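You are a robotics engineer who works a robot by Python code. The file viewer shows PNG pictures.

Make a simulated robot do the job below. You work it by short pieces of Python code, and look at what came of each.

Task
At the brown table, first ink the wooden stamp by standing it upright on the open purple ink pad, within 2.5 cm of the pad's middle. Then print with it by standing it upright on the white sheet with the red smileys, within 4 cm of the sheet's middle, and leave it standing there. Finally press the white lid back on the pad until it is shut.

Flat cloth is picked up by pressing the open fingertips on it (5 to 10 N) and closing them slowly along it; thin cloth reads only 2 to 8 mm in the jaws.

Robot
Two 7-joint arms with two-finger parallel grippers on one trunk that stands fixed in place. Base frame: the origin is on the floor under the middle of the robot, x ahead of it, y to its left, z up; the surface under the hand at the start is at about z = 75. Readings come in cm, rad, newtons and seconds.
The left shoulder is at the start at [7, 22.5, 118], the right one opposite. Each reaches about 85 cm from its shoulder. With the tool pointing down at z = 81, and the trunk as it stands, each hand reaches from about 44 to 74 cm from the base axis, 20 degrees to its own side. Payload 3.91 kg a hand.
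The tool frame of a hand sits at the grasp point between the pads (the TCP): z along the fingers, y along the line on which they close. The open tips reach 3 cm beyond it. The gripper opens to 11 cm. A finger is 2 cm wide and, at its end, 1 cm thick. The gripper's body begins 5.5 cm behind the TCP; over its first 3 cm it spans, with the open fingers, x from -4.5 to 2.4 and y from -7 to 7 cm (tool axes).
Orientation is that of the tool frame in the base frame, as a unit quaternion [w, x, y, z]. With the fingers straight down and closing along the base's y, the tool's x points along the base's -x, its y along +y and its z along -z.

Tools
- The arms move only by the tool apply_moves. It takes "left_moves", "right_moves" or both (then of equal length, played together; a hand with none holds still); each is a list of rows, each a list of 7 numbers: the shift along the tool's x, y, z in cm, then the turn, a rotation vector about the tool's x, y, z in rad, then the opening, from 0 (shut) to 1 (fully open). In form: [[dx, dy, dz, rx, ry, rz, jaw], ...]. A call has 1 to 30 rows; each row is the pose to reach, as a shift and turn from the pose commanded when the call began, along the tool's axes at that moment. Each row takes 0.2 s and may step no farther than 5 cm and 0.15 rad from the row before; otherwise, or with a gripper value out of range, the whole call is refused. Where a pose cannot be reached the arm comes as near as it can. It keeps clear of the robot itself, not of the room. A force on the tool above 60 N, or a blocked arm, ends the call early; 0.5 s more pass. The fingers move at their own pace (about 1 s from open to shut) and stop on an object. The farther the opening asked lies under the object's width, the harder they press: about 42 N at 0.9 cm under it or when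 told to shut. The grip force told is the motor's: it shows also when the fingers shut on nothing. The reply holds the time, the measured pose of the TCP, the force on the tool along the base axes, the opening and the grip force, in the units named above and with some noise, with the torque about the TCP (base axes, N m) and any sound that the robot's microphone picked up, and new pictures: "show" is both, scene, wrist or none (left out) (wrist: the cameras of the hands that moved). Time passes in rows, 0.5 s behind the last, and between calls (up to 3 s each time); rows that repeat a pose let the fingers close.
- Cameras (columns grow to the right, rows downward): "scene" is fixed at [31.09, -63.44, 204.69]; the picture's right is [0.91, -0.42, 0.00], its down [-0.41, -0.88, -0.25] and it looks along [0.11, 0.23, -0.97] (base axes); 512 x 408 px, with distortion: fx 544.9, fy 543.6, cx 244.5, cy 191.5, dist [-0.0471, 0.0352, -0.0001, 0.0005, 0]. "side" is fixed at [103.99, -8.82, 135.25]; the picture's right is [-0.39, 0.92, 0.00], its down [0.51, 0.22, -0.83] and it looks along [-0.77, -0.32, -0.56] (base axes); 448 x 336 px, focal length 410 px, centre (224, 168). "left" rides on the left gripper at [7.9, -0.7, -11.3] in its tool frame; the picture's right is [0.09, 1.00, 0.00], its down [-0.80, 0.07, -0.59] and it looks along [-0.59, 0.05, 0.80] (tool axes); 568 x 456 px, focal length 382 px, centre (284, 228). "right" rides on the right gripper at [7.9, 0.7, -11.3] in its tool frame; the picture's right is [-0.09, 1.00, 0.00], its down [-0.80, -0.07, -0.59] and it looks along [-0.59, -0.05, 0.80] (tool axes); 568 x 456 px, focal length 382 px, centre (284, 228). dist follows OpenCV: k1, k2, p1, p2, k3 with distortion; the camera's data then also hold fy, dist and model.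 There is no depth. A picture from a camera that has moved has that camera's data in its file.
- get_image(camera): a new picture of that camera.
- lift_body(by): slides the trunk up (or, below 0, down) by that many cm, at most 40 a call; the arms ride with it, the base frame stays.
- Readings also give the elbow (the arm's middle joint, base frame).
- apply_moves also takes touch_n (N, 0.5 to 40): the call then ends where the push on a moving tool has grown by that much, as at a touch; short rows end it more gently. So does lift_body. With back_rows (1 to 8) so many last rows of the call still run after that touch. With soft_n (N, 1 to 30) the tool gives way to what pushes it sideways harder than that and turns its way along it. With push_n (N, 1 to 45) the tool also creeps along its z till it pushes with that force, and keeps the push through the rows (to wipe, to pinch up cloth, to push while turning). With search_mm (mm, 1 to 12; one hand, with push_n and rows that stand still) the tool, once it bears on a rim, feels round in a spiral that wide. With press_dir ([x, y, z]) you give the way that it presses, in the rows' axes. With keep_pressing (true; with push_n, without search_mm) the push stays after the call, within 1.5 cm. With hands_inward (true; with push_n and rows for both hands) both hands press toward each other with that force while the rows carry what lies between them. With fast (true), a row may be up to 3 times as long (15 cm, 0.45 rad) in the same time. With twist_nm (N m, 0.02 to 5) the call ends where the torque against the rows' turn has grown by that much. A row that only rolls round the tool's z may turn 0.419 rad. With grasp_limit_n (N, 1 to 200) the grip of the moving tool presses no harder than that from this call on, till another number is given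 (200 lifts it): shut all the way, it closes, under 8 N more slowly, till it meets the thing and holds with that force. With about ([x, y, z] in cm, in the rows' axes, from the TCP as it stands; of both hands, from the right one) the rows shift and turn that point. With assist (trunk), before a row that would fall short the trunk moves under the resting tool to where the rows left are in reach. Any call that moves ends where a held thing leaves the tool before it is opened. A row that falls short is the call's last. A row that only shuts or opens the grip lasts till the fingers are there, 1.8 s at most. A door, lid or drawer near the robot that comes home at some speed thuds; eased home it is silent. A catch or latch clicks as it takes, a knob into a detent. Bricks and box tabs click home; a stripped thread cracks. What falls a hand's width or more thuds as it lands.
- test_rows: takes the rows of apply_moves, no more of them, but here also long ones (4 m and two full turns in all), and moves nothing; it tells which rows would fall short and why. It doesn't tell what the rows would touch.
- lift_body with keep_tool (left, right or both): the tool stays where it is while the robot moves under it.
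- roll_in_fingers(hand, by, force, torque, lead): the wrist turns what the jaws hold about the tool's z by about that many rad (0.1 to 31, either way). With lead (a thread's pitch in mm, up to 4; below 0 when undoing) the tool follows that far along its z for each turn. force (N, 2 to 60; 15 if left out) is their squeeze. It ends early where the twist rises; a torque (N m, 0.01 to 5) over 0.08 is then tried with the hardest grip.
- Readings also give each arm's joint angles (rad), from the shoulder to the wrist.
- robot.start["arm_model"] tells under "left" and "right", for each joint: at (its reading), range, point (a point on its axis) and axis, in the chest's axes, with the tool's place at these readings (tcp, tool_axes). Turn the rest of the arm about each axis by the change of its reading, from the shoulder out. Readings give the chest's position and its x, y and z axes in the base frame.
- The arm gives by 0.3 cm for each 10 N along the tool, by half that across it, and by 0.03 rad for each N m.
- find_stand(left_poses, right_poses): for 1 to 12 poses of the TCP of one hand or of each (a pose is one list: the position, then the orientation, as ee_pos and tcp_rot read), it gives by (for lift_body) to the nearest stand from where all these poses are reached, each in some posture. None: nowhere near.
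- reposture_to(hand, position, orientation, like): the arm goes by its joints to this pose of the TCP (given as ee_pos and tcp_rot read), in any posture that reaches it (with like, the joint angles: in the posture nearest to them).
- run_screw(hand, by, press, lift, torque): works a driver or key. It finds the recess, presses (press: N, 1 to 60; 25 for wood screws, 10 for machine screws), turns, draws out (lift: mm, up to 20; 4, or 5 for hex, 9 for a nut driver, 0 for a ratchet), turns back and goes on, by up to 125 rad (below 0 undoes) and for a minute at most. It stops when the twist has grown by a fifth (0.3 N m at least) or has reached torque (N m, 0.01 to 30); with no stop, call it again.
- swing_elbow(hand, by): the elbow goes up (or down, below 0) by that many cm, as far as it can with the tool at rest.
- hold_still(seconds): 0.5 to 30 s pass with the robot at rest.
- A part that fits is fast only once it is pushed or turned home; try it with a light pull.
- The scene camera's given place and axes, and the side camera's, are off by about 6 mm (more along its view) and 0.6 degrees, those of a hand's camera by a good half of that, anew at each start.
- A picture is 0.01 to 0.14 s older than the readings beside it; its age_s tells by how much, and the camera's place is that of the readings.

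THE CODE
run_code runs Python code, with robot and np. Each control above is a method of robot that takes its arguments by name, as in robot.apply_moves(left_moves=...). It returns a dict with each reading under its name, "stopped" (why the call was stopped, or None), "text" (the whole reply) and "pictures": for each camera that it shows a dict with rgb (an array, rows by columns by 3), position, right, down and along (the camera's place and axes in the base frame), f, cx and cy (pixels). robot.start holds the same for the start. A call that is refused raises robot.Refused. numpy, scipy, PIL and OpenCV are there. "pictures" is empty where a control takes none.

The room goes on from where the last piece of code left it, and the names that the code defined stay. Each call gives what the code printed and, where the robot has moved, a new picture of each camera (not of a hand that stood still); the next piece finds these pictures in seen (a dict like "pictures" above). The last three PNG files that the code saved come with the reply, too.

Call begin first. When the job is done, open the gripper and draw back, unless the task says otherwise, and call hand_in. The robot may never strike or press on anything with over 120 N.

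Request:
begin()

```text
The code runs in /workdir/runs/start0.
clock: 0.0
left_ee_pos: [37.28, -4.66, 104.19]
left_tcp_rot: [-0.001, 0.0, 1.0, 0.001]
left_contact_force: [0.2, -0.5, -0.1]
left_moment: [0.0, 0.01, -0.04]
left_gripper_width: 11.01
left_gripper_force: 0.0
left_joint angles: [2.126, 0.126, -1.696, 1.817, -1.375, 0.518, -3.002]
left_elbow: [32.52, 24.19, 133.54]
right_ee_pos: [35.88, -48.69, 99.57]
right_tcp_rot: [-0.001, 0.0, 1.0, 0.001]
right_contact_force: [0.2, -0.3, -0.8]
right_moment: [0.02, 0.01, 0.03]
right_gripper_width: 10.98
right_gripper_force: 0.0
right_joint angles: [0.199, 1.957, -0.236, 1.904, -1.421, 0.347, 1.847]
right_elbow: [6.71, -50.52, 128.86]
trunk travel left (down, up): [-67.5, 26.5]
chest position: [0.31, -0.31, 117.97]
chest axes: [[1.0, 0.0002, -0.0032], [-0.0002, 1.0, 0.0023], [0.0032, -0.0023, 1.0]]
at 0 s; pictures: scene, right, left, side
```

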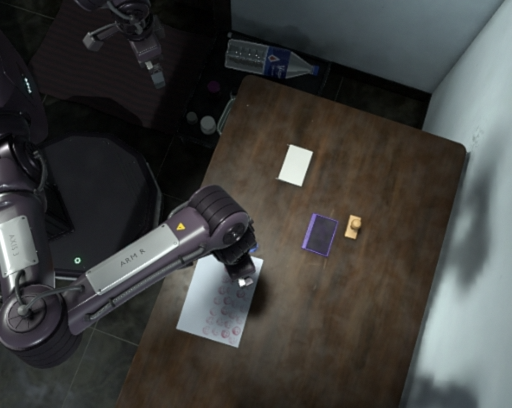

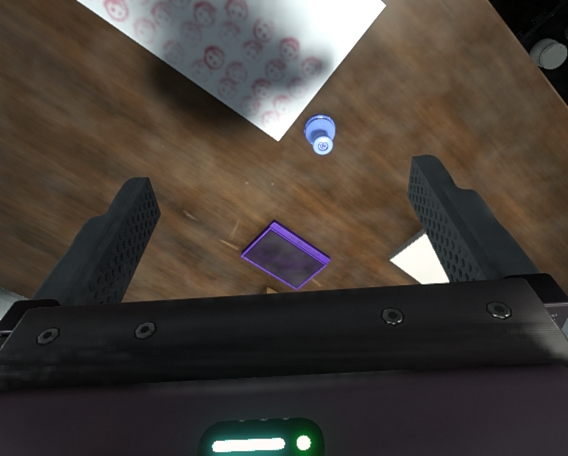

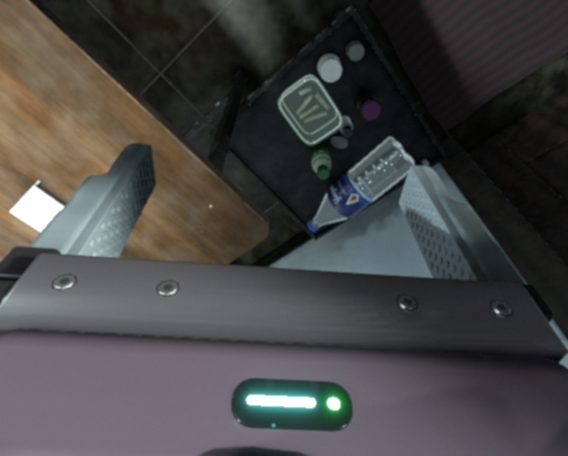

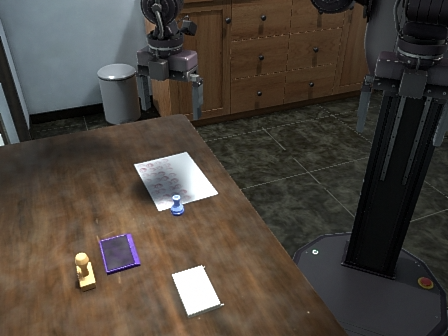

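```python
from PIL import Image
import cv2
S=robot.start
print(S.keys())
for k,p in S['pictures'].items():
    print(k,{a:b for a,b in p.items() if a!='rgb'})
print(S['arm_model'])
def crop(p,box,s,name):
    im=Image.fromarray(p['rgb']).crop(box)
    im=im.resize((im.width*s,im.height*s),Image.BICUBIC); im.save(name)
P=S['pictures']
crop(P['scene'],(160,120,400,360),4,'a.png')
crop(P['side'],(50,130,250,330),5,'b.png')
crop(P['right'],(200,80,460,310),4,'c.png')
```

```text
dict_keys(['stopped', 'text', 'clock', 'left_ee_pos', 'left_tcp_rot', 'left_contact_force', 'left_moment', 'left_gripper_width', 'left_gripper_force', 'left_joint angles', 'left_elbow', 'right_ee_pos', 'right_tcp_rot', 'right_contact_force', 'right_moment', 'right_gripper_width', 'right_gripper_force', 'right_joint angles', 'right_elbow', 'trunk travel left (down, up)', 'chest position', 'chest axes', 'pictures', 'arm_model'])
scene {'position': array([ 31.09, -63.44, 204.69]), 'right': array([ 0.9063, -0.4226,  0.    ]), 'down': array([-0.409 , -0.8772, -0.2513]), 'along': array([ 0.1062,  0.2278, -0.9679]), 'f': 544.9, 'cx': 244.5, 'cy': 191.5, 'fy': 543.6, 'dist': array([-0.0471,  0.0352, -0.0001,  0.0005,  0.    ]), 'model': 'radial', 'age_s': 0.059}
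right {'position': array([ 28.11, -48.01, 110.78]), 'right': array([0.0881, 0.9961, 0.0018]), 'down': array([ 0.8012, -0.0719,  0.594 ]), 'along': array([ 0.5918, -0.051 , -0.8045]), 'f': 381.8, 'cx': 284.0, 'cy': 228.0, 'age_s': 0.039}
left {'position': array([ 29.59,  -5.4 , 115.55]), 'right': array([-0.0889,  0.9961,  0.0012]), 'down': array([0.8025, 0.0709, 0.5925]), 'along': array([ 0.5901,  0.0537, -0.8055]), 'f': 381.8, 'cx': 284.0, 'cy': 228.0, 'age_s': 0.051}
side {'position': array([103.99,  -8.82, 135.25]), 'right': array([-0.3862,  0.9224,  0.    ]), 'down': array([ 0.5146,  0.2154, -0.8299]), 'along': array([-0.7656, -0.3205, -0.5579]), 'f': 409.6, 'cx': 224.0, 'cy': 168.0, 'age_s': 0.043}
{'left': {'at': [2.12581, 0.12514, -1.69594, 1.81776, -1.37602, 0.51801, -3.00266], 'range': [[-1.15192, 2.96706], [-0.40143, 2.56563], [-2.56563, 2.56563], [0.03491, 2.51327], [-1.46608, 1.46608], [-2.00713, 2.00713], [-3.00197, 3.00197]], 'point': [[6.63, 15.77, 0.0], [6.63, 22.77, -0.01], [14.2, 23.9, 4.72], [32.21, 24.58, 15.67], [32.8, -3.74, 11.96], [36.51, -4.28, 5.46], [36.54, -4.29, -0.04]], 'axis': [[0.0, -1.0, 0.0023], [-0.5297, 0.0019, 0.8482], [-0.8416, -0.126, -0.5253], [0.5123, 0.1219, -0.8501], [-0.8579, 0.1185, -0.5], [0.1382, 0.9904, -0.0024], [-0.0052, 0.0031, 1.0]], 'slides': [False, False, False, False, False, False, False], 'tcp': [36.61, -4.34, -13.54], 'tool_axes': [[-1.0, -0.0003, -0.0052], [-0.0003, 1.0, -0.0031], [0.0052, -0.0031, -1.0]]}, 'right': {'at': [0.19949, 1.95669, -0.23562, 1.90328, -1.42105, 0.34784, 1.84586], 'range': [[-1.15192, 2.96706], [-0.40143, 2.56563], [-2.56563, 2.56563], [0.03491, 2.51327], [-1.46608, 1.46608], [-2.00713, 2.00713], [-3.00197, 3.00197]], 'point': [[6.62, -15.23, 0.08], [6.62, -22.23, 0.09], [5.94, -30.56, 3.43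], [6.35, -50.18, 11.18], [34.39, -45.74, 7.99], [35.12, -48.22, 0.95], [35.15, -48.24, -4.55]], 'axis': [[0.0, -1.0, 0.0023], [-0.9796, -0.0005, -0.2012], [-0.0757, -0.9256, 0.3707], [0.0474, 0.368, 0.9286], [0.2536, -0.9036, 0.3452], [0.9624, 0.2716, 0.0039], [0.005, -0.0033, -1.0]], 'slides': [False, False, False, False, False, False, False], 'tcp': [35.21, -48.28, -18.05], 'tool_axes': [[-1.0, 0.0, -0.005], [0.0, 1.0, -0.0033], [0.005, -0.0033, -1.0]]}}
at 0 s; pictures: a.png, b.png, c.png
```

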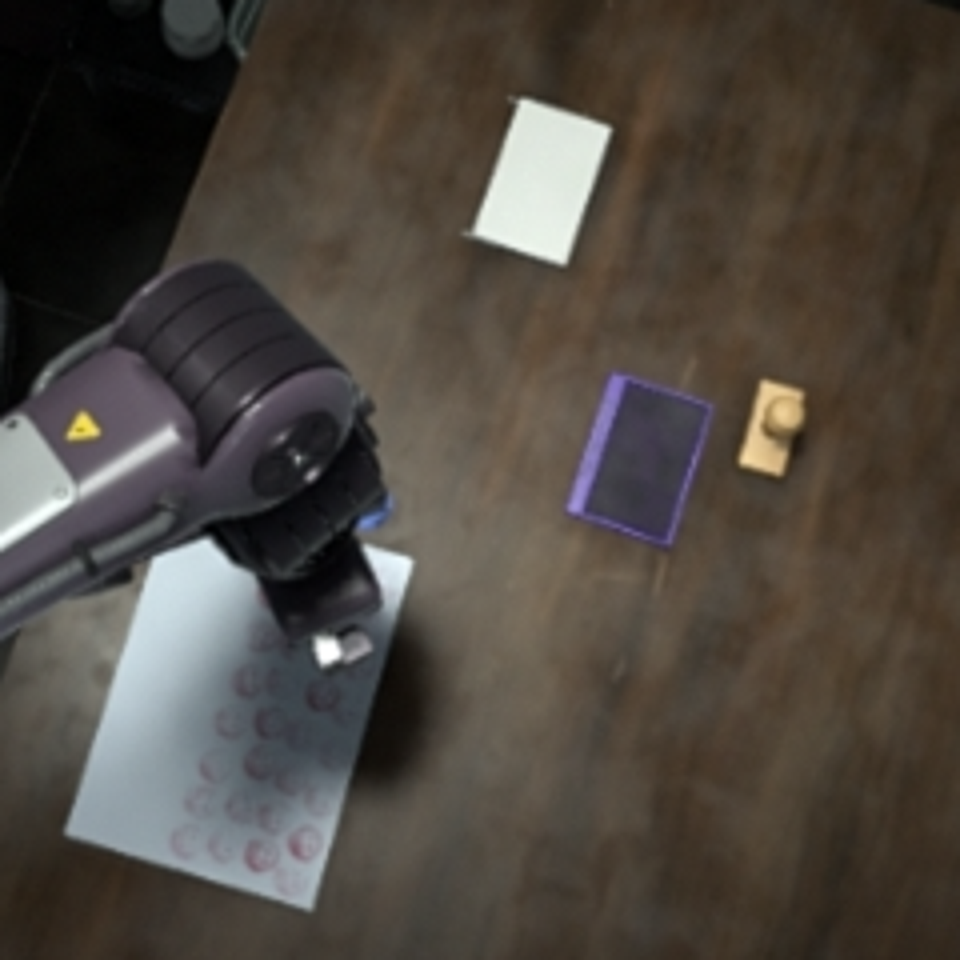

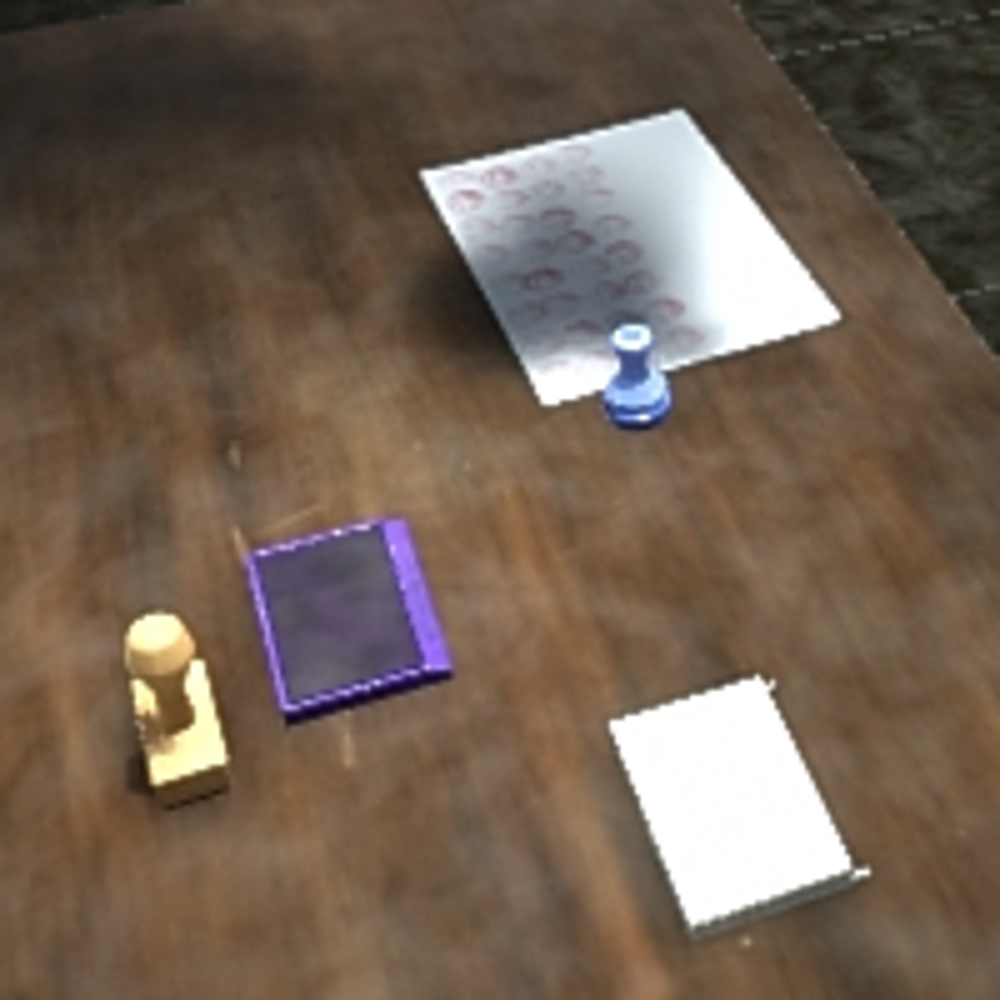

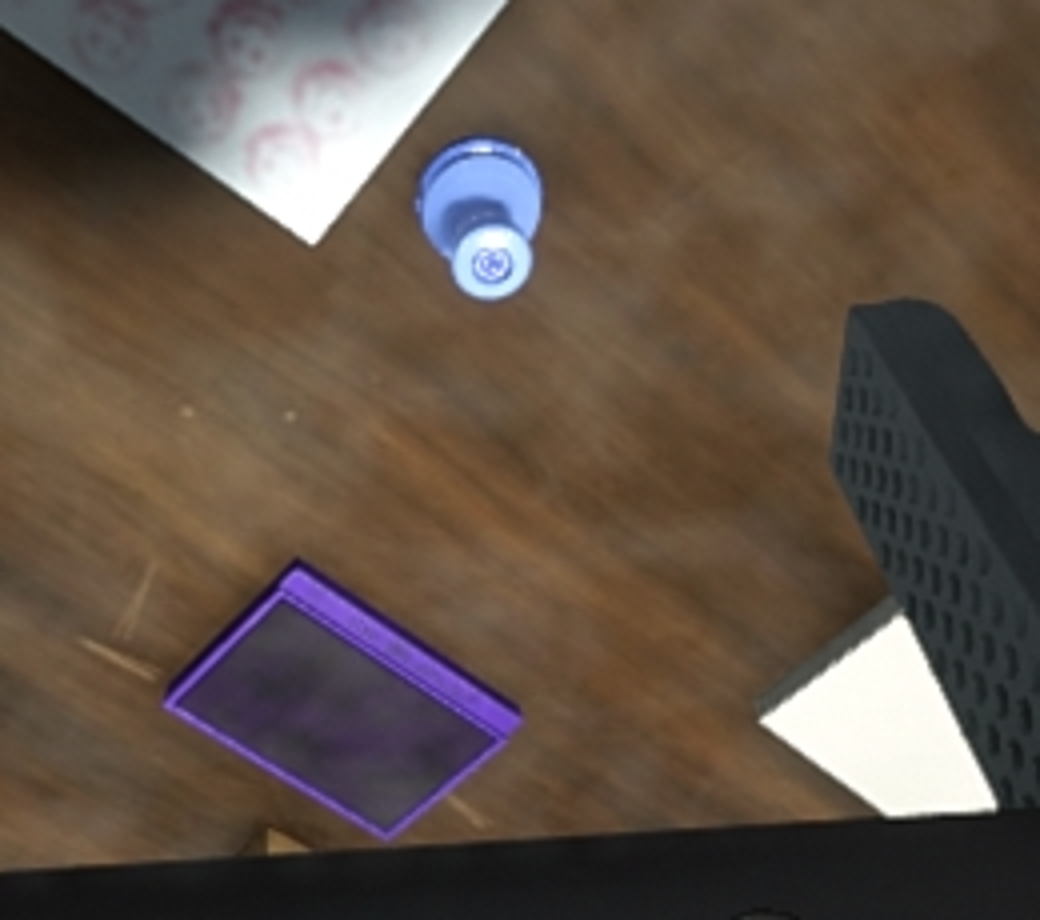

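```python
from scipy.spatial.transform import Rotation as Rot
np.set_printoptions(precision=2,suppress=True,linewidth=150)
def ray(p,u,v):
    fx=p['f'];fy=p.get('fy',fx)
    if 'dist' in p:
        K=np.array([[fx,0,p['cx']],[0,fy,p['cy']],[0,0,1]])
        x,y=cv2.undistortPoints(np.array([[[u,v]]],float),K,np.array(p['dist'],float))[0,0]
    else: x,y=(u-p['cx'])/fx,(v-p['cy'])/fy
    d=np.array(p['along'])+x*np.array(p['right'])+y*np.array(p['down'])
    return np.array(p['position'],float),d/np.linalg.norm(d)
def onz(p,u,v,z):
    o,d=ray(p,u,v); return o+d*(z-o[2])/d[2]
def tri(obs):
    A=np.zeros((3,3));b=np.zeros(3);rs=[]
    for p,u,v in obs:
        o,d=ray(p,u,v);M=np.eye(3)-np.outer(d,d);A+=M;b+=M@o;rs.append((o,M))
    x=np.linalg.solve(A,b)
    return x,np.array([np.linalg.norm(M@(x-o)) for o,M in rs])
def proj(p,X):
    d=np.array(X,float)-p['position'];z=d@p['along'];x=d@p['right']/z;y=d@p['down']/z
    if 'dist' in p:
        k1,k2,p1,p2,k3=p['dist'];r2=x*x+y*y;g=1+k1*r2+k2*r2*r2
        x,y=x*g+2*p1*x*y+p2*(r2+2*x*x),y*g+p1*(r2+2*y*y)+2*p2*x*y
    return np.array([p['cx']+p['f']*x,p['cy']+p.get('fy',p['f'])*y])
sc=lambda u,v:(P['scene'],160+u/4,120+v/4)
sd=lambda u,v:(P['side'],50+u/5,130+v/5)
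rt=lambda u,v:(P['right'],200+u/4,80+v/4)
for n,o in {'sheet1':[sc(413,562),sd(543,405),rt(313,245)],'sheet2':[sc(312,910),sd(420,172)],'sheet3':[sc(65,833),sd(682,110)],'sheet4':[sd(841,319),(P['right'],386,5)],
 'pad1':[sc(568,512),sd(402,518),rt(298,567)],'pad2':[sc(613,373),sd(452,670),rt(522,718)],'pad3':[sc(714,405),sd(285,712),rt(387,840)],'pad4':[sc(671,547),sd(248,552),rt(165,705)],
 'lid1':[sc(566,265),sd(610,722),rt(760,720)],'lid2':[sc(612,128),sd(692,928)],'lid3':[sc(520,98),sd(853,868)],'lid4':[sc(473,234),sd(760,677),rt(903,612)],
 'knob':[sc(785,414),sd(160,645)],'blue':[sd(632,335),rt(491,263)],'st1':[sc(762,380),sd(226,765)],'st2':[sc(804,390),sd(153,785)]}.items():
    print(n,*tri(o))
```

```text
sheet1 [ 42.99 -50.18  75.13] [0.82 0.4  0.64]
sheet2 [ 28.5  -66.2   74.77] [0.36 0.36]
sheet3 [ 17.28 -56.23  74.68] [0.34 0.34]
sheet4 [ 32.65 -40.15  75.45] [0.04 0.04]
pad1 [ 52.4  -51.46  75.79] [0.64 0.37 0.47]
pad2 [ 58.69 -45.1   75.62] [0.63 0.37 0.42]
pad3 [ 63.21 -49.51  75.99] [0.6  0.38 0.37]
pad4 [ 56.89 -55.9   76.11] [0.58 0.34 0.45]
lid1 [ 59.   -37.97  76.1 ] [0.61 0.35 0.4 ]
lid2 [ 65.4  -31.21  75.1 ] [0.36 0.36]
lid3 [ 61.03 -27.04  75.17] [0.39 0.39]
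lid4 [ 54.89 -33.95  76.18] [0.84 0.33 0.74]
knob [ 65.37 -52.43  80.19] [0.41 0.41]
blue [ 42.39 -45.88  79.75] [0.06 0.06]
st1 [ 66.27 -49.65  75.99] [0.47 0.47]
st2 [ 68.21 -51.3   76.28] [0.48 0.48]
at 0 s; pictures: none, as the robot has not moved
```

```python
R0=np.diag([-1.,1,-1])
def Ry(yaw,tilt=0):
    # yaw deg; tilt deg: fingers lean outward (away from camera side)
    return Rot.from_euler('z',yaw,degrees=True).as_matrix()@Rot.from_euler('y',-tilt,degrees=True).as_matrix()@R0
def q(R):
    x,y,z,w=Rot.from_matrix(R).as_quat(); return [w,x,y,z]
def Rq(qq):
    w,x,y,z=qq; return Rot.from_quat([x,y,z,w]).as_matrix()
for yaw in (-45,45,0,-90,-135):
  for name,pos in {'stamp':[65.3,-52.4,81],'stamp_hi':[65.3,-52.4,90],'pad':[57.8,-50.5,79],'sheet':[30.4,-53.2,81],'lid':[60,-32.6,78]}.items():
    try:
        r=robot.find_stand(right_poses=[pos+q(Ry(yaw))])
        print(yaw,name,r['text'] if r else r)
    except Exception as e: print(yaw,name,e)
```

```text
-45 stamp by: None
-45 stamp_hi by: None
-45 pad by: -20.0
-45 sheet by: 0.0
-45 lid by: -20.0
45 stamp by: None
45 stamp_hi by: None
45 pad by: -20.0
45 sheet by: 0.0
45 lid by: -20.0
0 stamp by: None
0 stamp_hi by: None
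0 pad by: -20.0
0 sheet by: 0.0
0 lid by: -20.0
-90 stamp by: None
-90 stamp_hi by: None
-90 pad by: -20.0
-90 sheet by: 0.0
-90 lid by: -20.0
-135 stamp by: None
-135 stamp_hi by: None
-135 pad by: -20.0
-135 sheet by: 0.0
-135 lid by: -20.0
at 0 s; pictures: scene, side
```

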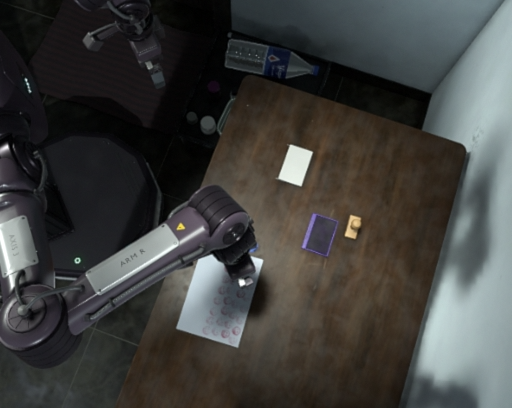

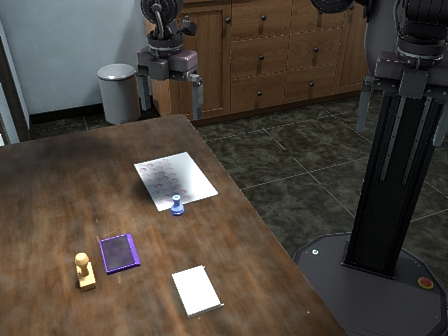

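```python
for uv in [(245,78),(120,400),(465,148),(402,400)]: print(onz(P['scene'],*uv,75))
for yaw,tilt in [(-45,15),(-45,25),(-45,35),(-27,15),(-27,25)]:
  for name,pos in {'stamp':[65.3,-52.4,80],'stamp_hi':[65.3,-52.4,88],'pad':[57.8,-50.5,81],'sheet':[30.4,-53.2,81]}.items():
    r=robot.find_stand(right_poses=[pos+q(Ry(yaw,tilt))])
    print(yaw,tilt,name,r['text'])
print(Ry(-45,25))
```

```text
[58.38 -5.22 75.  ]
[ -0.68 -65.16  75.  ]
[100.65 -46.15  75.  ]
[ 56.92 -92.04  75.  ]
-45 15 stamp by: -20.0
-45 15 stamp_hi by: -10.0
-45 15 pad by: -20.0
-45 15 sheet by: 0.0
-45 25 stamp by: -20.0
-45 25 stamp_hi by: -10.0
-45 25 pad by: -10.0
-45 25 sheet by: 0.0
-45 35 stamp by: -20.0
-45 35 stamp_hi by: -10.0
-45 35 pad by: 0.0
-45 35 sheet by: 0.0
-27 15 stamp by: -20.0
-27 15 stamp_hi by: -10.0
-27 15 pad by: -20.0
-27 15 sheet by: 0.0
-27 25 stamp by: -20.0
-27 25 stamp_hi by: -10.0
-27 25 pad by: -10.0
-27 25 sheet by: 0.0
[[-0.64  0.71  0.3 ]
 [ 0.64  0.71 -0.3 ]
 [-0.42  0.   -0.91]]
at 0 s; pictures: scene, side
```

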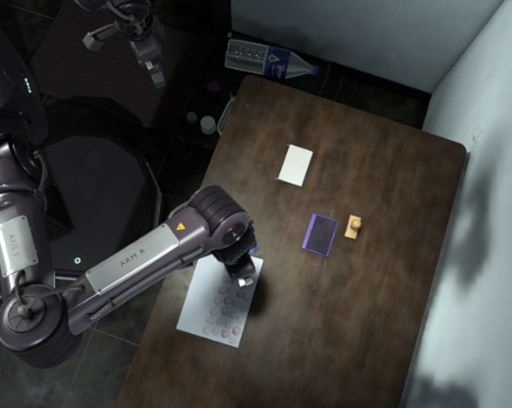

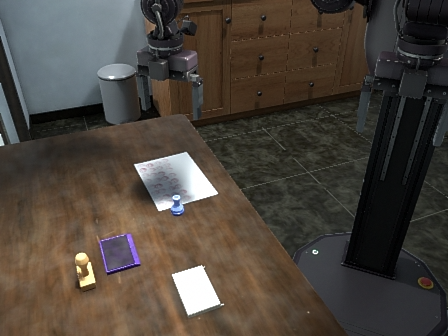

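```python
print('cap',tri([(P['scene'],316,70),(P['left'],312,228)]))
print('white jar',tri([(P['scene'],208,123),(P['left'],329,67)]))
last=S
def upd(r):
    global last
    last=r; return r
def pose(r=None):
    r=r or last
    return np.array(r['right_ee_pos'],float),Rq(r['right_tcp_rot'])
JAW=1.0
def rows_to(wps,step=2.5,astep=0.08,jaw=None,start=None):
    p0,Rr=start or pose()
    rows=[];pc,Rc=p0,Rr
    j=JAW if jaw is None else jaw
    for p,R in wps:
        p=np.array(p,float); R=Rc if R is None else R
        rv=Rot.from_matrix(Rc.T@R).as_rotvec()
        n=max(1,int(np.ceil(max(np.linalg.norm(p-pc)/step,np.linalg.norm(rv)/astep))))
        for i in range(1,n+1):
            t=i/n
            pp=pc+(p-pc)*t; RR=Rc@Rot.from_rotvec(rv*t).as_matrix()
            rows.append(list(Rr.T@(pp-p0))+list(Rot.from_matrix(Rr.T@RR).as_rotvec())+[j])
        pc,Rc=p,R
    return [[float(a) for a in r] for r in rows]
def rep(r):
    p,R=pose(r)
    print('t',r.get('clock'),'stopped',r['stopped'],'pos',p,'z-axis',R[:,2],'y-axis',R[:,1],'F',r['right_contact_force'],'M',r['right_moment'],'w',r['right_gripper_width'],'gf',r['right_gripper_force'],'elbow',r['right_elbow'],'j',r['right_joint angles'],'chest',r['chest position'])
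def go(wps,step=2.5,astep=0.08,jaw=None,show='none',**kw):
    global JAW
    rows=rows_to(wps,step,astep,jaw)
    if jaw is not None: JAW=jaw
    if show!='none': kw['show']=show
    r=upd(robot.apply_moves(right_moves=rows,**kw)); rep(r); return r
def test(wps,**kw):
    print(robot.test_rows(right_moves=rows_to(wps,step=5,astep=.15))['text'])
r=upd(robot.lift_body(by=-16,keep_tool='right'));print(r['text'])
test([([50,-46,92],Ry(-45,20)),([62,-50,88],Ry(-45,20)),([65.3,-52.4,80],Ry(-45,20))])
```

```text
cap (array([92.59,  8.13, 28.33]), array([0.24, 0.24]))
white jar (array([49.71,  6.4 , 26.7 ]), array([0.2, 0.2]))
clock: 3.1
left_ee_pos: [37.27, -4.72, 88.27]
left_tcp_rot: [-0.001, 0.0, 1.0, 0.002]
left_contact_force: [0.9, -0.2, -0.6]
left_moment: [-0.02, -0.02, -0.01]
left_gripper_width: 11.01
left_gripper_force: 0.1
left_joint angles: [2.122, 0.122, -1.696, 1.815, -1.377, 0.517, -3.004]
left_elbow: [32.82, 24.26, 117.55]
right_ee_pos: [35.84, -48.73, 99.61]
right_tcp_rot: [-0.001, 0.0, 1.0, 0.001]
right_contact_force: [-0.1, 0.3, 0.4]
right_moment: [-0.01, -0.01, 0.01]
right_gripper_width: 10.98
right_gripper_force: 0.1
right_joint angles: [0.12, 2.405, -0.101, 1.737, -1.468, 0.826, 1.682]
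right_elbow: [6.43, -42.8, 124.47]
trunk travel left (down, up): [-51.5, 42.5]
chest position: [0.33, -0.21, 102.19]
chest axes: [[1.0, 0.0, -0.0031], [0.0, 1.0, 0.0021], [0.0031, -0.0021, 1.0]]
every row is in reach
at 3 s; pictures: scene, left, side
```

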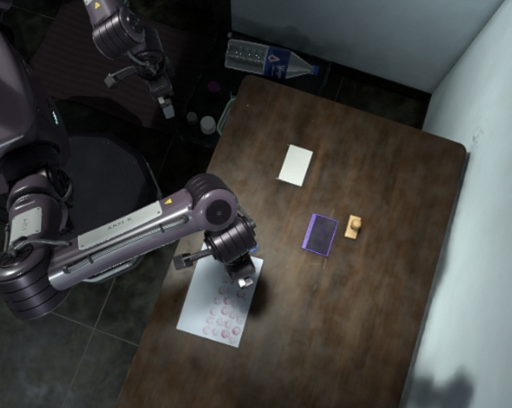

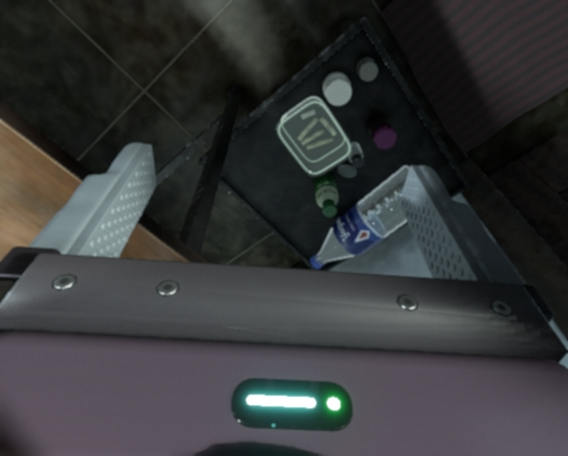

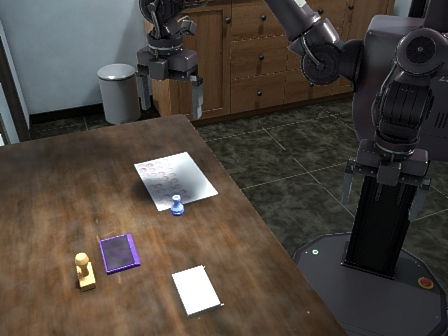

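```python
r=go([([48,-46,95],Ry(-45,10)),([56,-47,88],Ry(-45,10))],show='wrist')
V1=r['pictures']['right']
crop(V1,(150,80,450,300),4,'a.png')
```

```text
t 6.7 stopped None pos [ 55.88 -47.1   87.71] z-axis [ 0.12 -0.12 -0.99] y-axis [0.7  0.71 0.  ] F [-0.1, 0.3, 0.0] M [-0.02, -0.03, -0.01] w 10.98 gf 0.1 elbow [23.28, -42.64, 117.69] j [-0.714, 2.381, 0.44, 1.318, -1.189, 0.517, 2.719] chest [0.5, -0.27, 102.08]
at 7 s; pictures: scene, right, side, a.png
```

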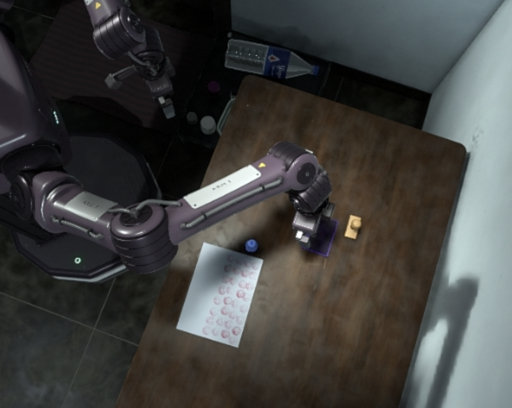

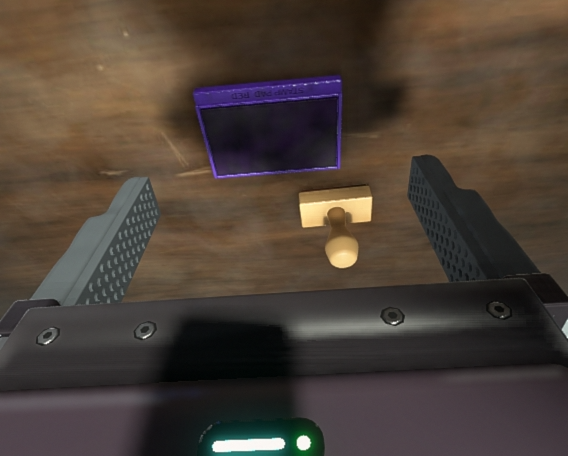

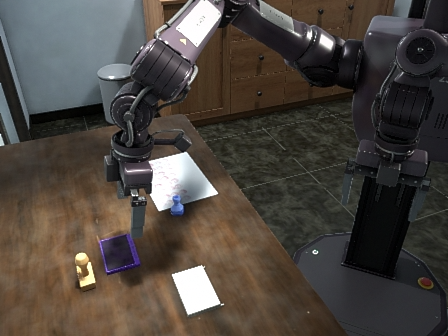

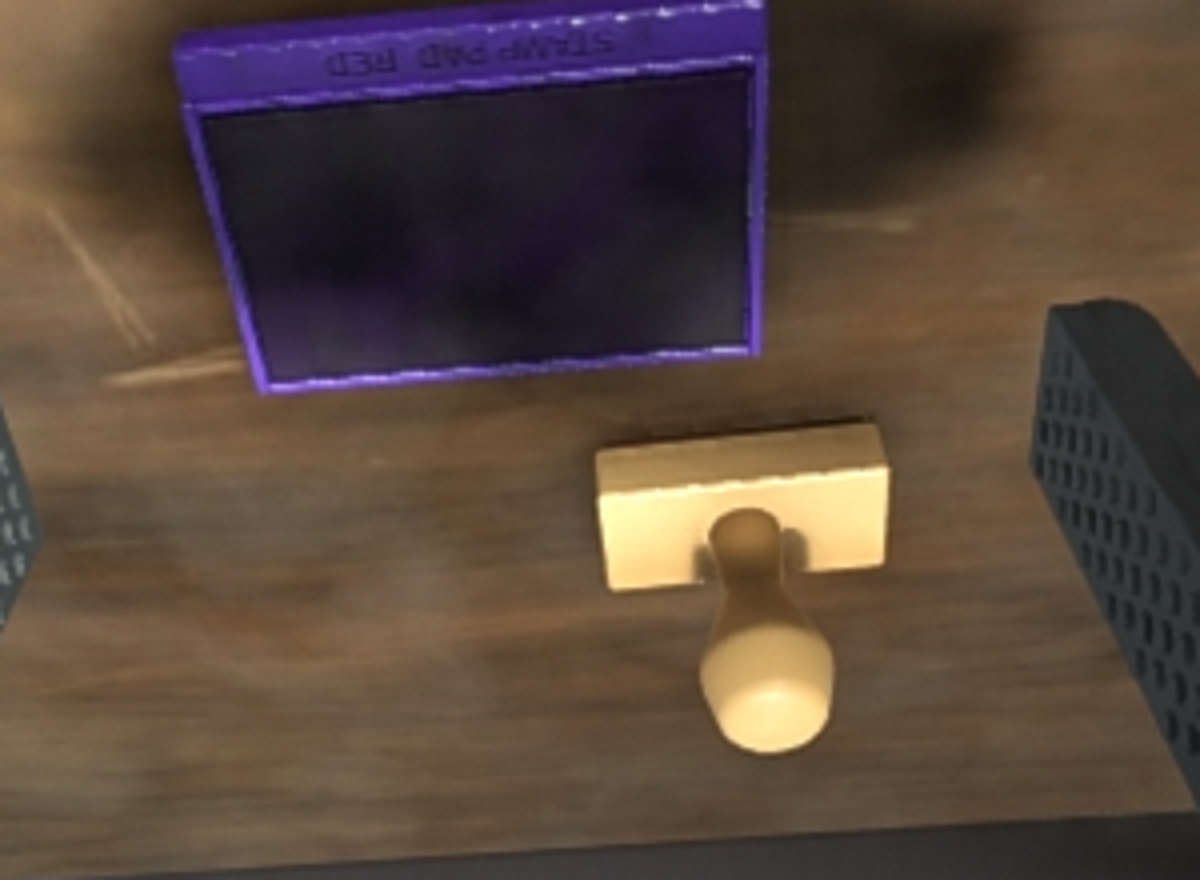

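```python
r=go([([52,-52,87],Ry(-35,12))],show='wrist'); V2=r['pictures']['right']
r=go([([60,-42,87],Ry(-45,12))],show='wrist'); V3=r['pictures']['right']
r=go([([60,-33,85],Ry(-45,3))],show='wrist'); V4=r['pictures']['right']
for v,n in ((V2,'a'),(V3,'b'),(V4,'c')): crop(v,(84,0,484,300),3,n+'.png')
```

```text
t 8.5 stopped None pos [ 52.05 -51.94  87.31] z-axis [ 0.17 -0.12 -0.98] y-axis [ 0.58  0.82 -0.01] F [0.2, 0.1, -0.7] M [-0.02, 0.03, 0.01] w 10.98 gf 0.0 elbow [18.13, -45.96, 117.0] j [-0.543, 2.225, 0.311, 1.428, -1.162, 0.421, 2.475] chest [0.45, -0.25, 102.07]
t 10.3 stopped None pos [ 60.05 -42.03  87.16] z-axis [ 0.15 -0.15 -0.98] y-axis [ 0.7   0.71 -0.  ] F [0.8, -0.3, -0.7] M [0.0, -0.02, 0.01] w 10.98 gf 0.1 elbow [26.61, -39.71, 117.06] j [-0.857, 2.491, 0.588, 1.243, -1.197, 0.471, 2.812] chest [0.48, -0.23, 102.04]
t 11.6 stopped None pos [ 59.98 -32.71  84.9 ] z-axis [ 0.04 -0.03 -1.  ] y-axis [0.71 0.7  0.  ] F [0.0, 0.1, 0.3] M [0.01, -0.01, 0.0] w 10.98 gf 0.0 elbow [30.04, -38.19, 113.74] j [-1.061, 2.55, 0.904, 1.161, -1.386, 0.476, 2.845] chest [0.54, -0.09, 102.05]
at 12 s; pictures: scene, right, side, a.png, b.png, c.png
```

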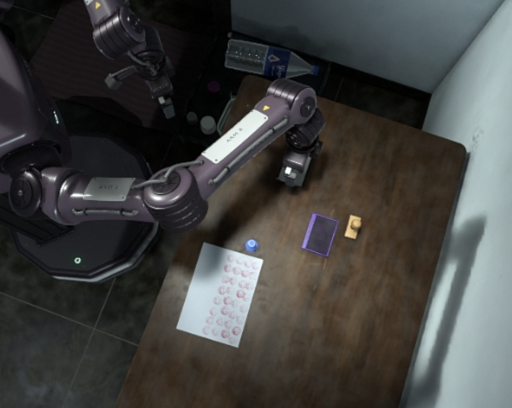

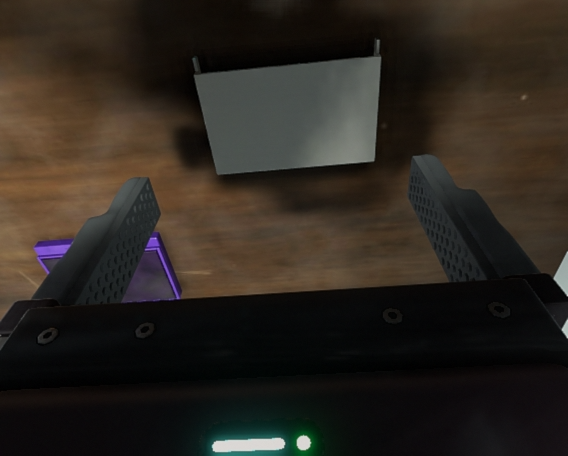

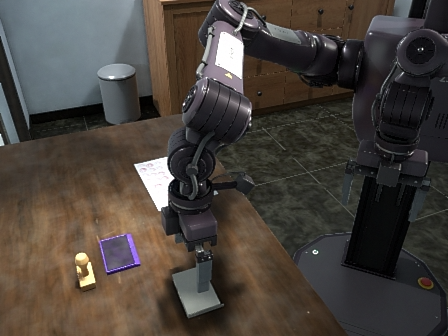

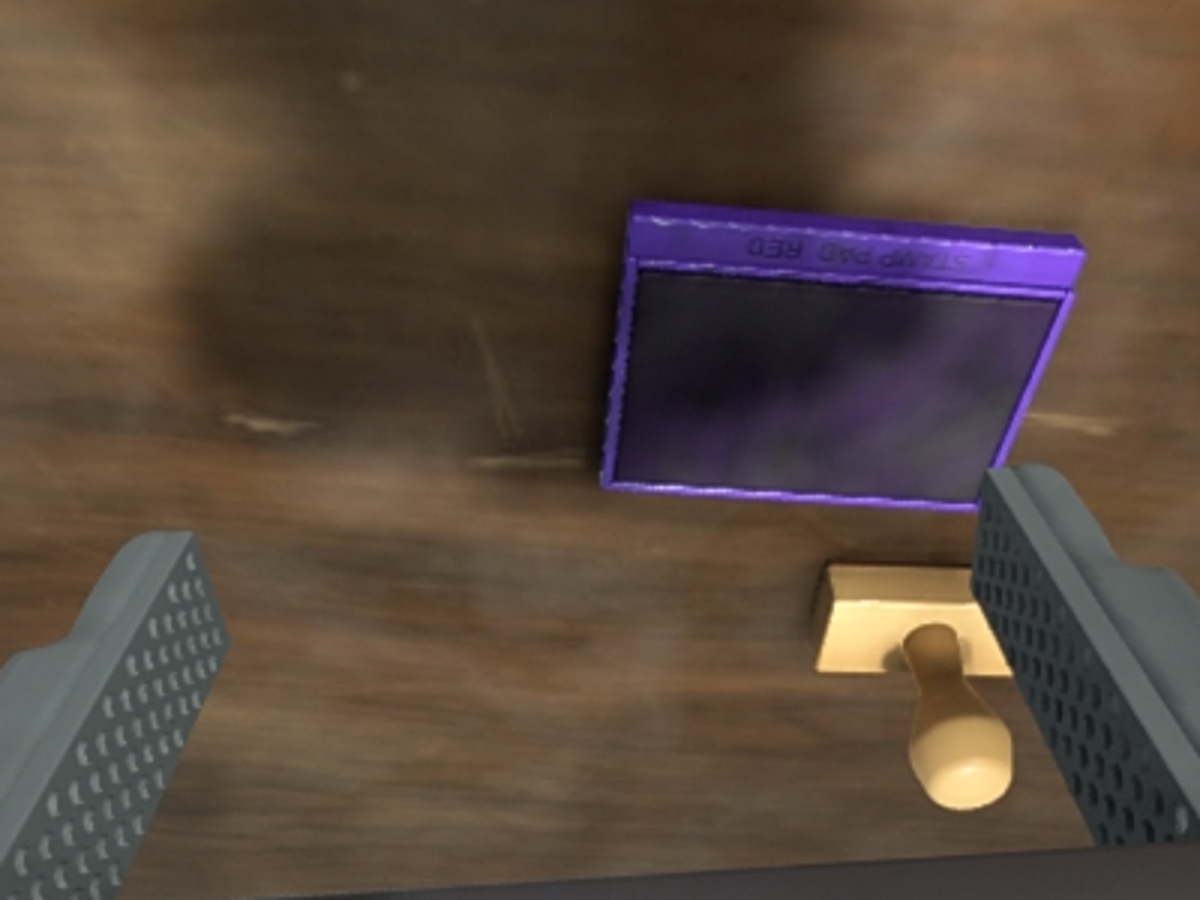

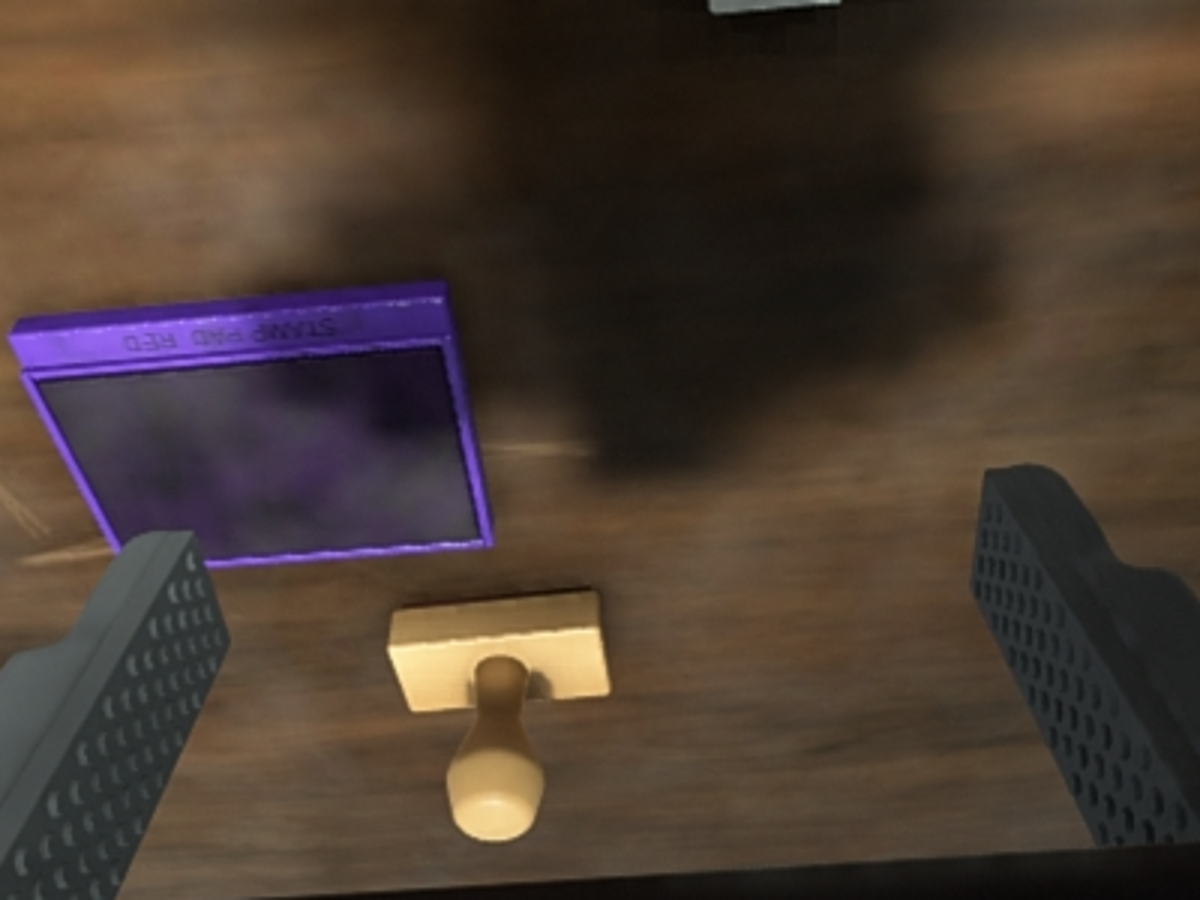

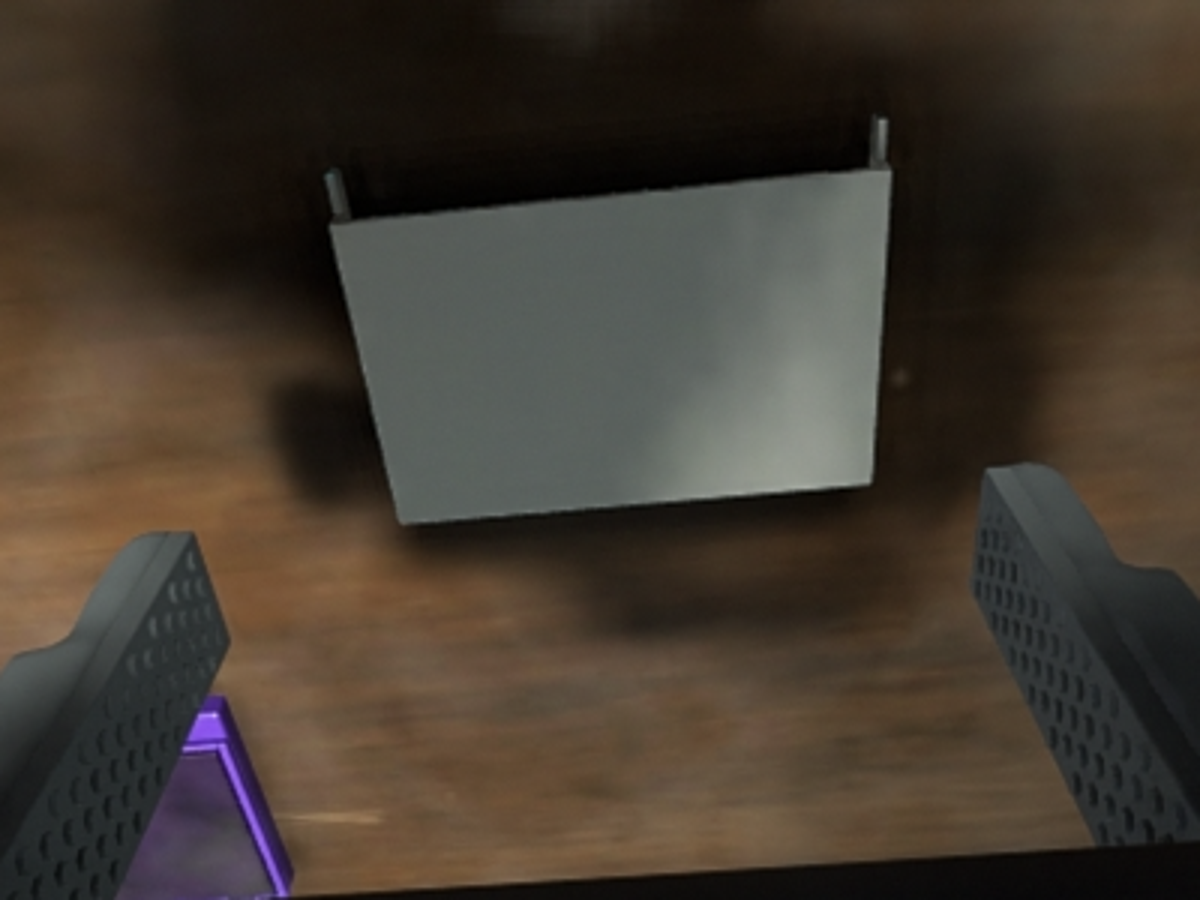

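```python
def cropg(p,box,s,name,g=0.5):
    a=(255*(p['rgb']/255.)**g).astype(np.uint8)
    im=Image.fromarray(a).crop(box); im=im.resize((im.width*s,im.height*s),Image.BICUBIC); im.save(name)
cropg(V4,(170,20,410,200),5,'a.png')
test([([56,-32,83],Ry(-35,30))])
r=go([([56,-32,83],Ry(-35,30))],show='wrist'); V5=r['pictures']['right']
cropg(V5,(170,20,450,220),4,'b.png')
```

```text
every row is in reach
t 14.1 stopped None pos [ 55.96 -32.03  83.03] z-axis [ 0.41 -0.29 -0.87] y-axis [ 0.57  0.82 -0.  ] F [0.2, 0.3, 0.0] M [0.05, 0.02, -0.01] w 10.98 gf 0.0 elbow [25.48, -45.44, 109.08] j [-1.155, 2.225, 1.189, 1.796, -1.405, -0.293, 3.019] chest [0.43, -0.17, 102.07]
at 14 s; pictures: scene, right, side, a.png, b.png
```

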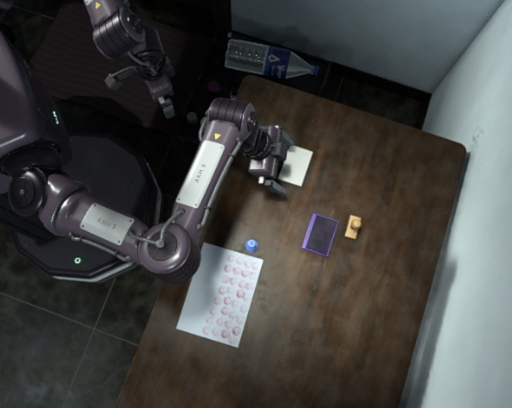

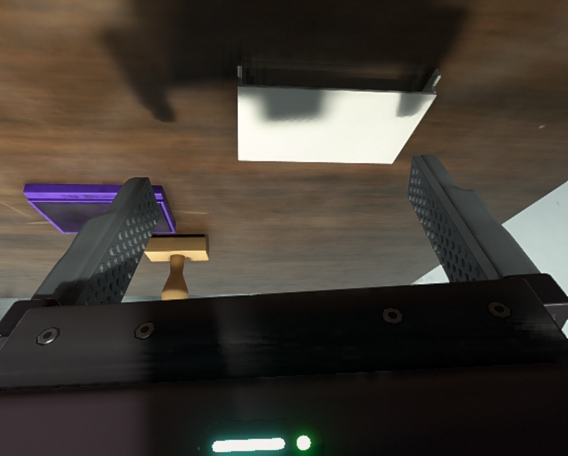

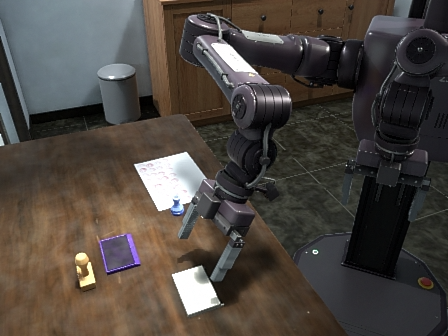

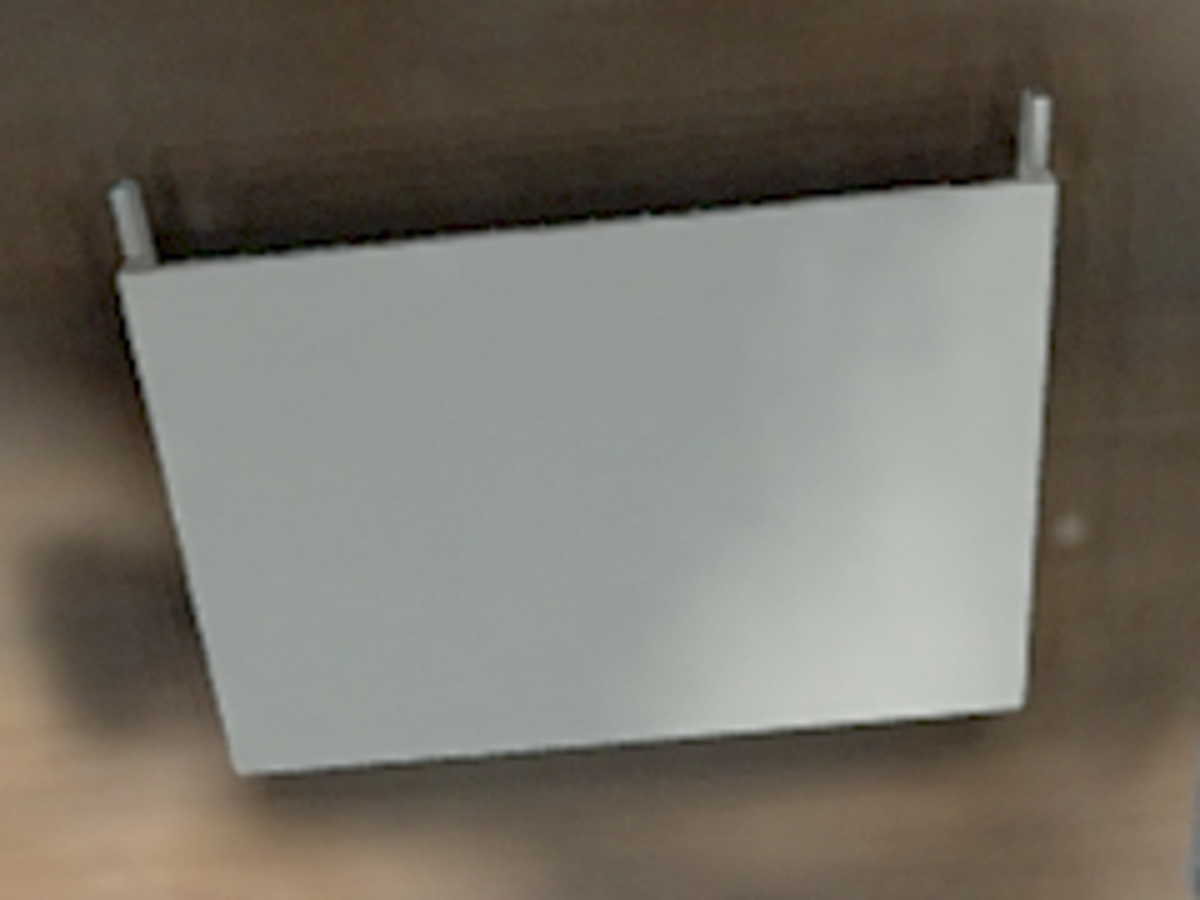

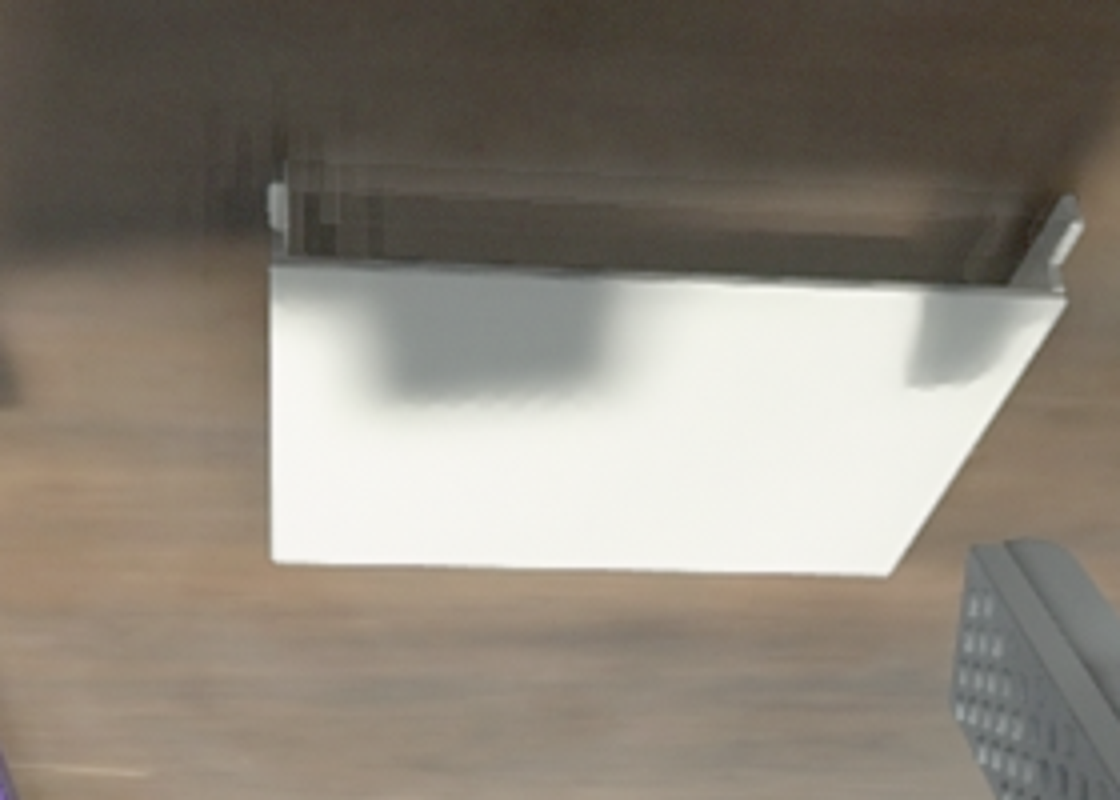

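```python
v1=lambda u,v:(V1,150+u/4-.5,80+v/4-.5)
v2=lambda u,v:(V2,84+u/3-.5,v/3-.5)
v3=lambda u,v:(V3,84+u/3-.5,v/3-.5)
v4=lambda u,v:(V4,170+u/5-.5,20+v/5-.5)
v5=lambda u,v:(V5,170+u/4-.5,20+v/4-.5)
def loc(x): # table-aligned: a along long axis (45deg), b outward (-45deg)
    s=np.sqrt(.5); return np.array([s*(x[0]+x[1]),s*(x[0]-x[1]),x[2]])
def glob(a,b,z):
    s=np.sqrt(.5); return np.array([s*(a+b),s*(a-b),z])
F={'st_top_nl':[v1(598,494),v2(834,600),v3(388,648)],'st_top_nr':[v1(890,467),v3(602,625)],'st_top_fl':[v1(610,591),v2(815,671),v3(411,712)],'st_top_fr':[v1(885,565),v3(611,694)],
'st_bot_nl':[v1(596,452),v2(829,565),v3(393,611)],'st_bot_nr':[v1(877,423),v3(597,590)],'knobtop':[v1(771,718),v2(968,783),v3(495,818)],
'pad_fl':[v1(260,393),v2(601,489)],'pad_fr':[v1(760,356),v3(493,546)],'ink_nl':[v1(201,118),v2(639,268),v3(37,381)],'ink_nr':[v1(752,68),v2(1060,301),v3(442,346)],
'ink_fl':[v1(269,380),v2(613,480)],'ink_fr':[v1(747,345),v3(481,538)],
'strip_nl':[v1(174,53),v2(629,217),v3(9,336)],'strip_nr':[v2(1086,253),v3(447,297)],
'lid_nl':[v4(119,274),v5(272,267)],'lid_nr':[v4(1057,183),v5(1068,298)],'lid_fl':[v4(236,775),v5(273,562)],'lid_fr':[v4(1025,708),v5(889,576)]}
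T={}
for n,o in F.items():
    x,e=tri(o);T[n]=x;print(n,x,loc(x),e)
```

```text
st_top_nl [ 63.16 -53.65  76.62] [ 6.73 82.6  76.62] [0.06 0.03 0.05]
st_top_nr [ 67.18 -49.98  76.15] [12.17 82.85 76.15] [0.01 0.01]
st_top_fl [ 64.98 -55.34  76.7 ] [ 6.82 85.08 76.7 ] [0.07 0.04 0.03]
st_top_fr [ 68.86 -51.59  76.46] [12.21 85.18 76.46] [0.01 0.01]
st_bot_nl [ 63.13 -53.58  75.43] [ 6.75 82.53 75.43] [0.08 0.04 0.04]
st_bot_nr [ 66.96 -49.88  75.11] [12.08 82.62 75.11] [0.02 0.02]
knobtop [ 65.96 -52.6   81.14] [ 9.44 83.83 81.14] [0.09 0.07 0.05]
pad_fl [ 57.08 -55.92  76.24] [ 0.82 79.91 76.24] [0.01 0.01]
pad_fr [ 63.73 -49.97  75.63] [ 9.73 80.4  75.63] [0.01 0.01]
ink_nl [ 53.6  -52.08  75.93] [ 1.07 74.73 75.93] [0.08 0.04 0.05]
ink_nr [ 59.61 -46.13  75.83] [ 9.53 74.77 75.83] [0.06 0.04 0.04]
ink_fl [ 57.02 -55.53  76.31] [ 1.06 79.58 76.31] [0.01 0.01]
ink_fr [ 63.35 -49.93  75.66] [ 9.49 80.1  75.66] [0.02 0.02]
strip_nl [ 52.79 -51.65  75.61] [ 0.81 73.85 75.61] [0.06 0.04 0.03]
strip_nr [ 59.18 -45.3   75.54] [ 9.81 73.88 75.54] [0.03 0.03]
lid_nl [ 55.16 -33.77  76.24] [15.13 62.88 76.24] [0. 0.]
lid_nr [ 61.72 -27.25  76.2 ] [24.38 62.91 76.2 ] [0.04 0.04]
lid_fl [ 59.22 -37.87  76.24] [15.1  68.65 76.24] [0. 0.]
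lid_fr [ 65.75 -31.32  76.29] [24.34 68.64 76.29] [0.02 0.02]
at 14 s; pictures: none, as the robot has not moved
```

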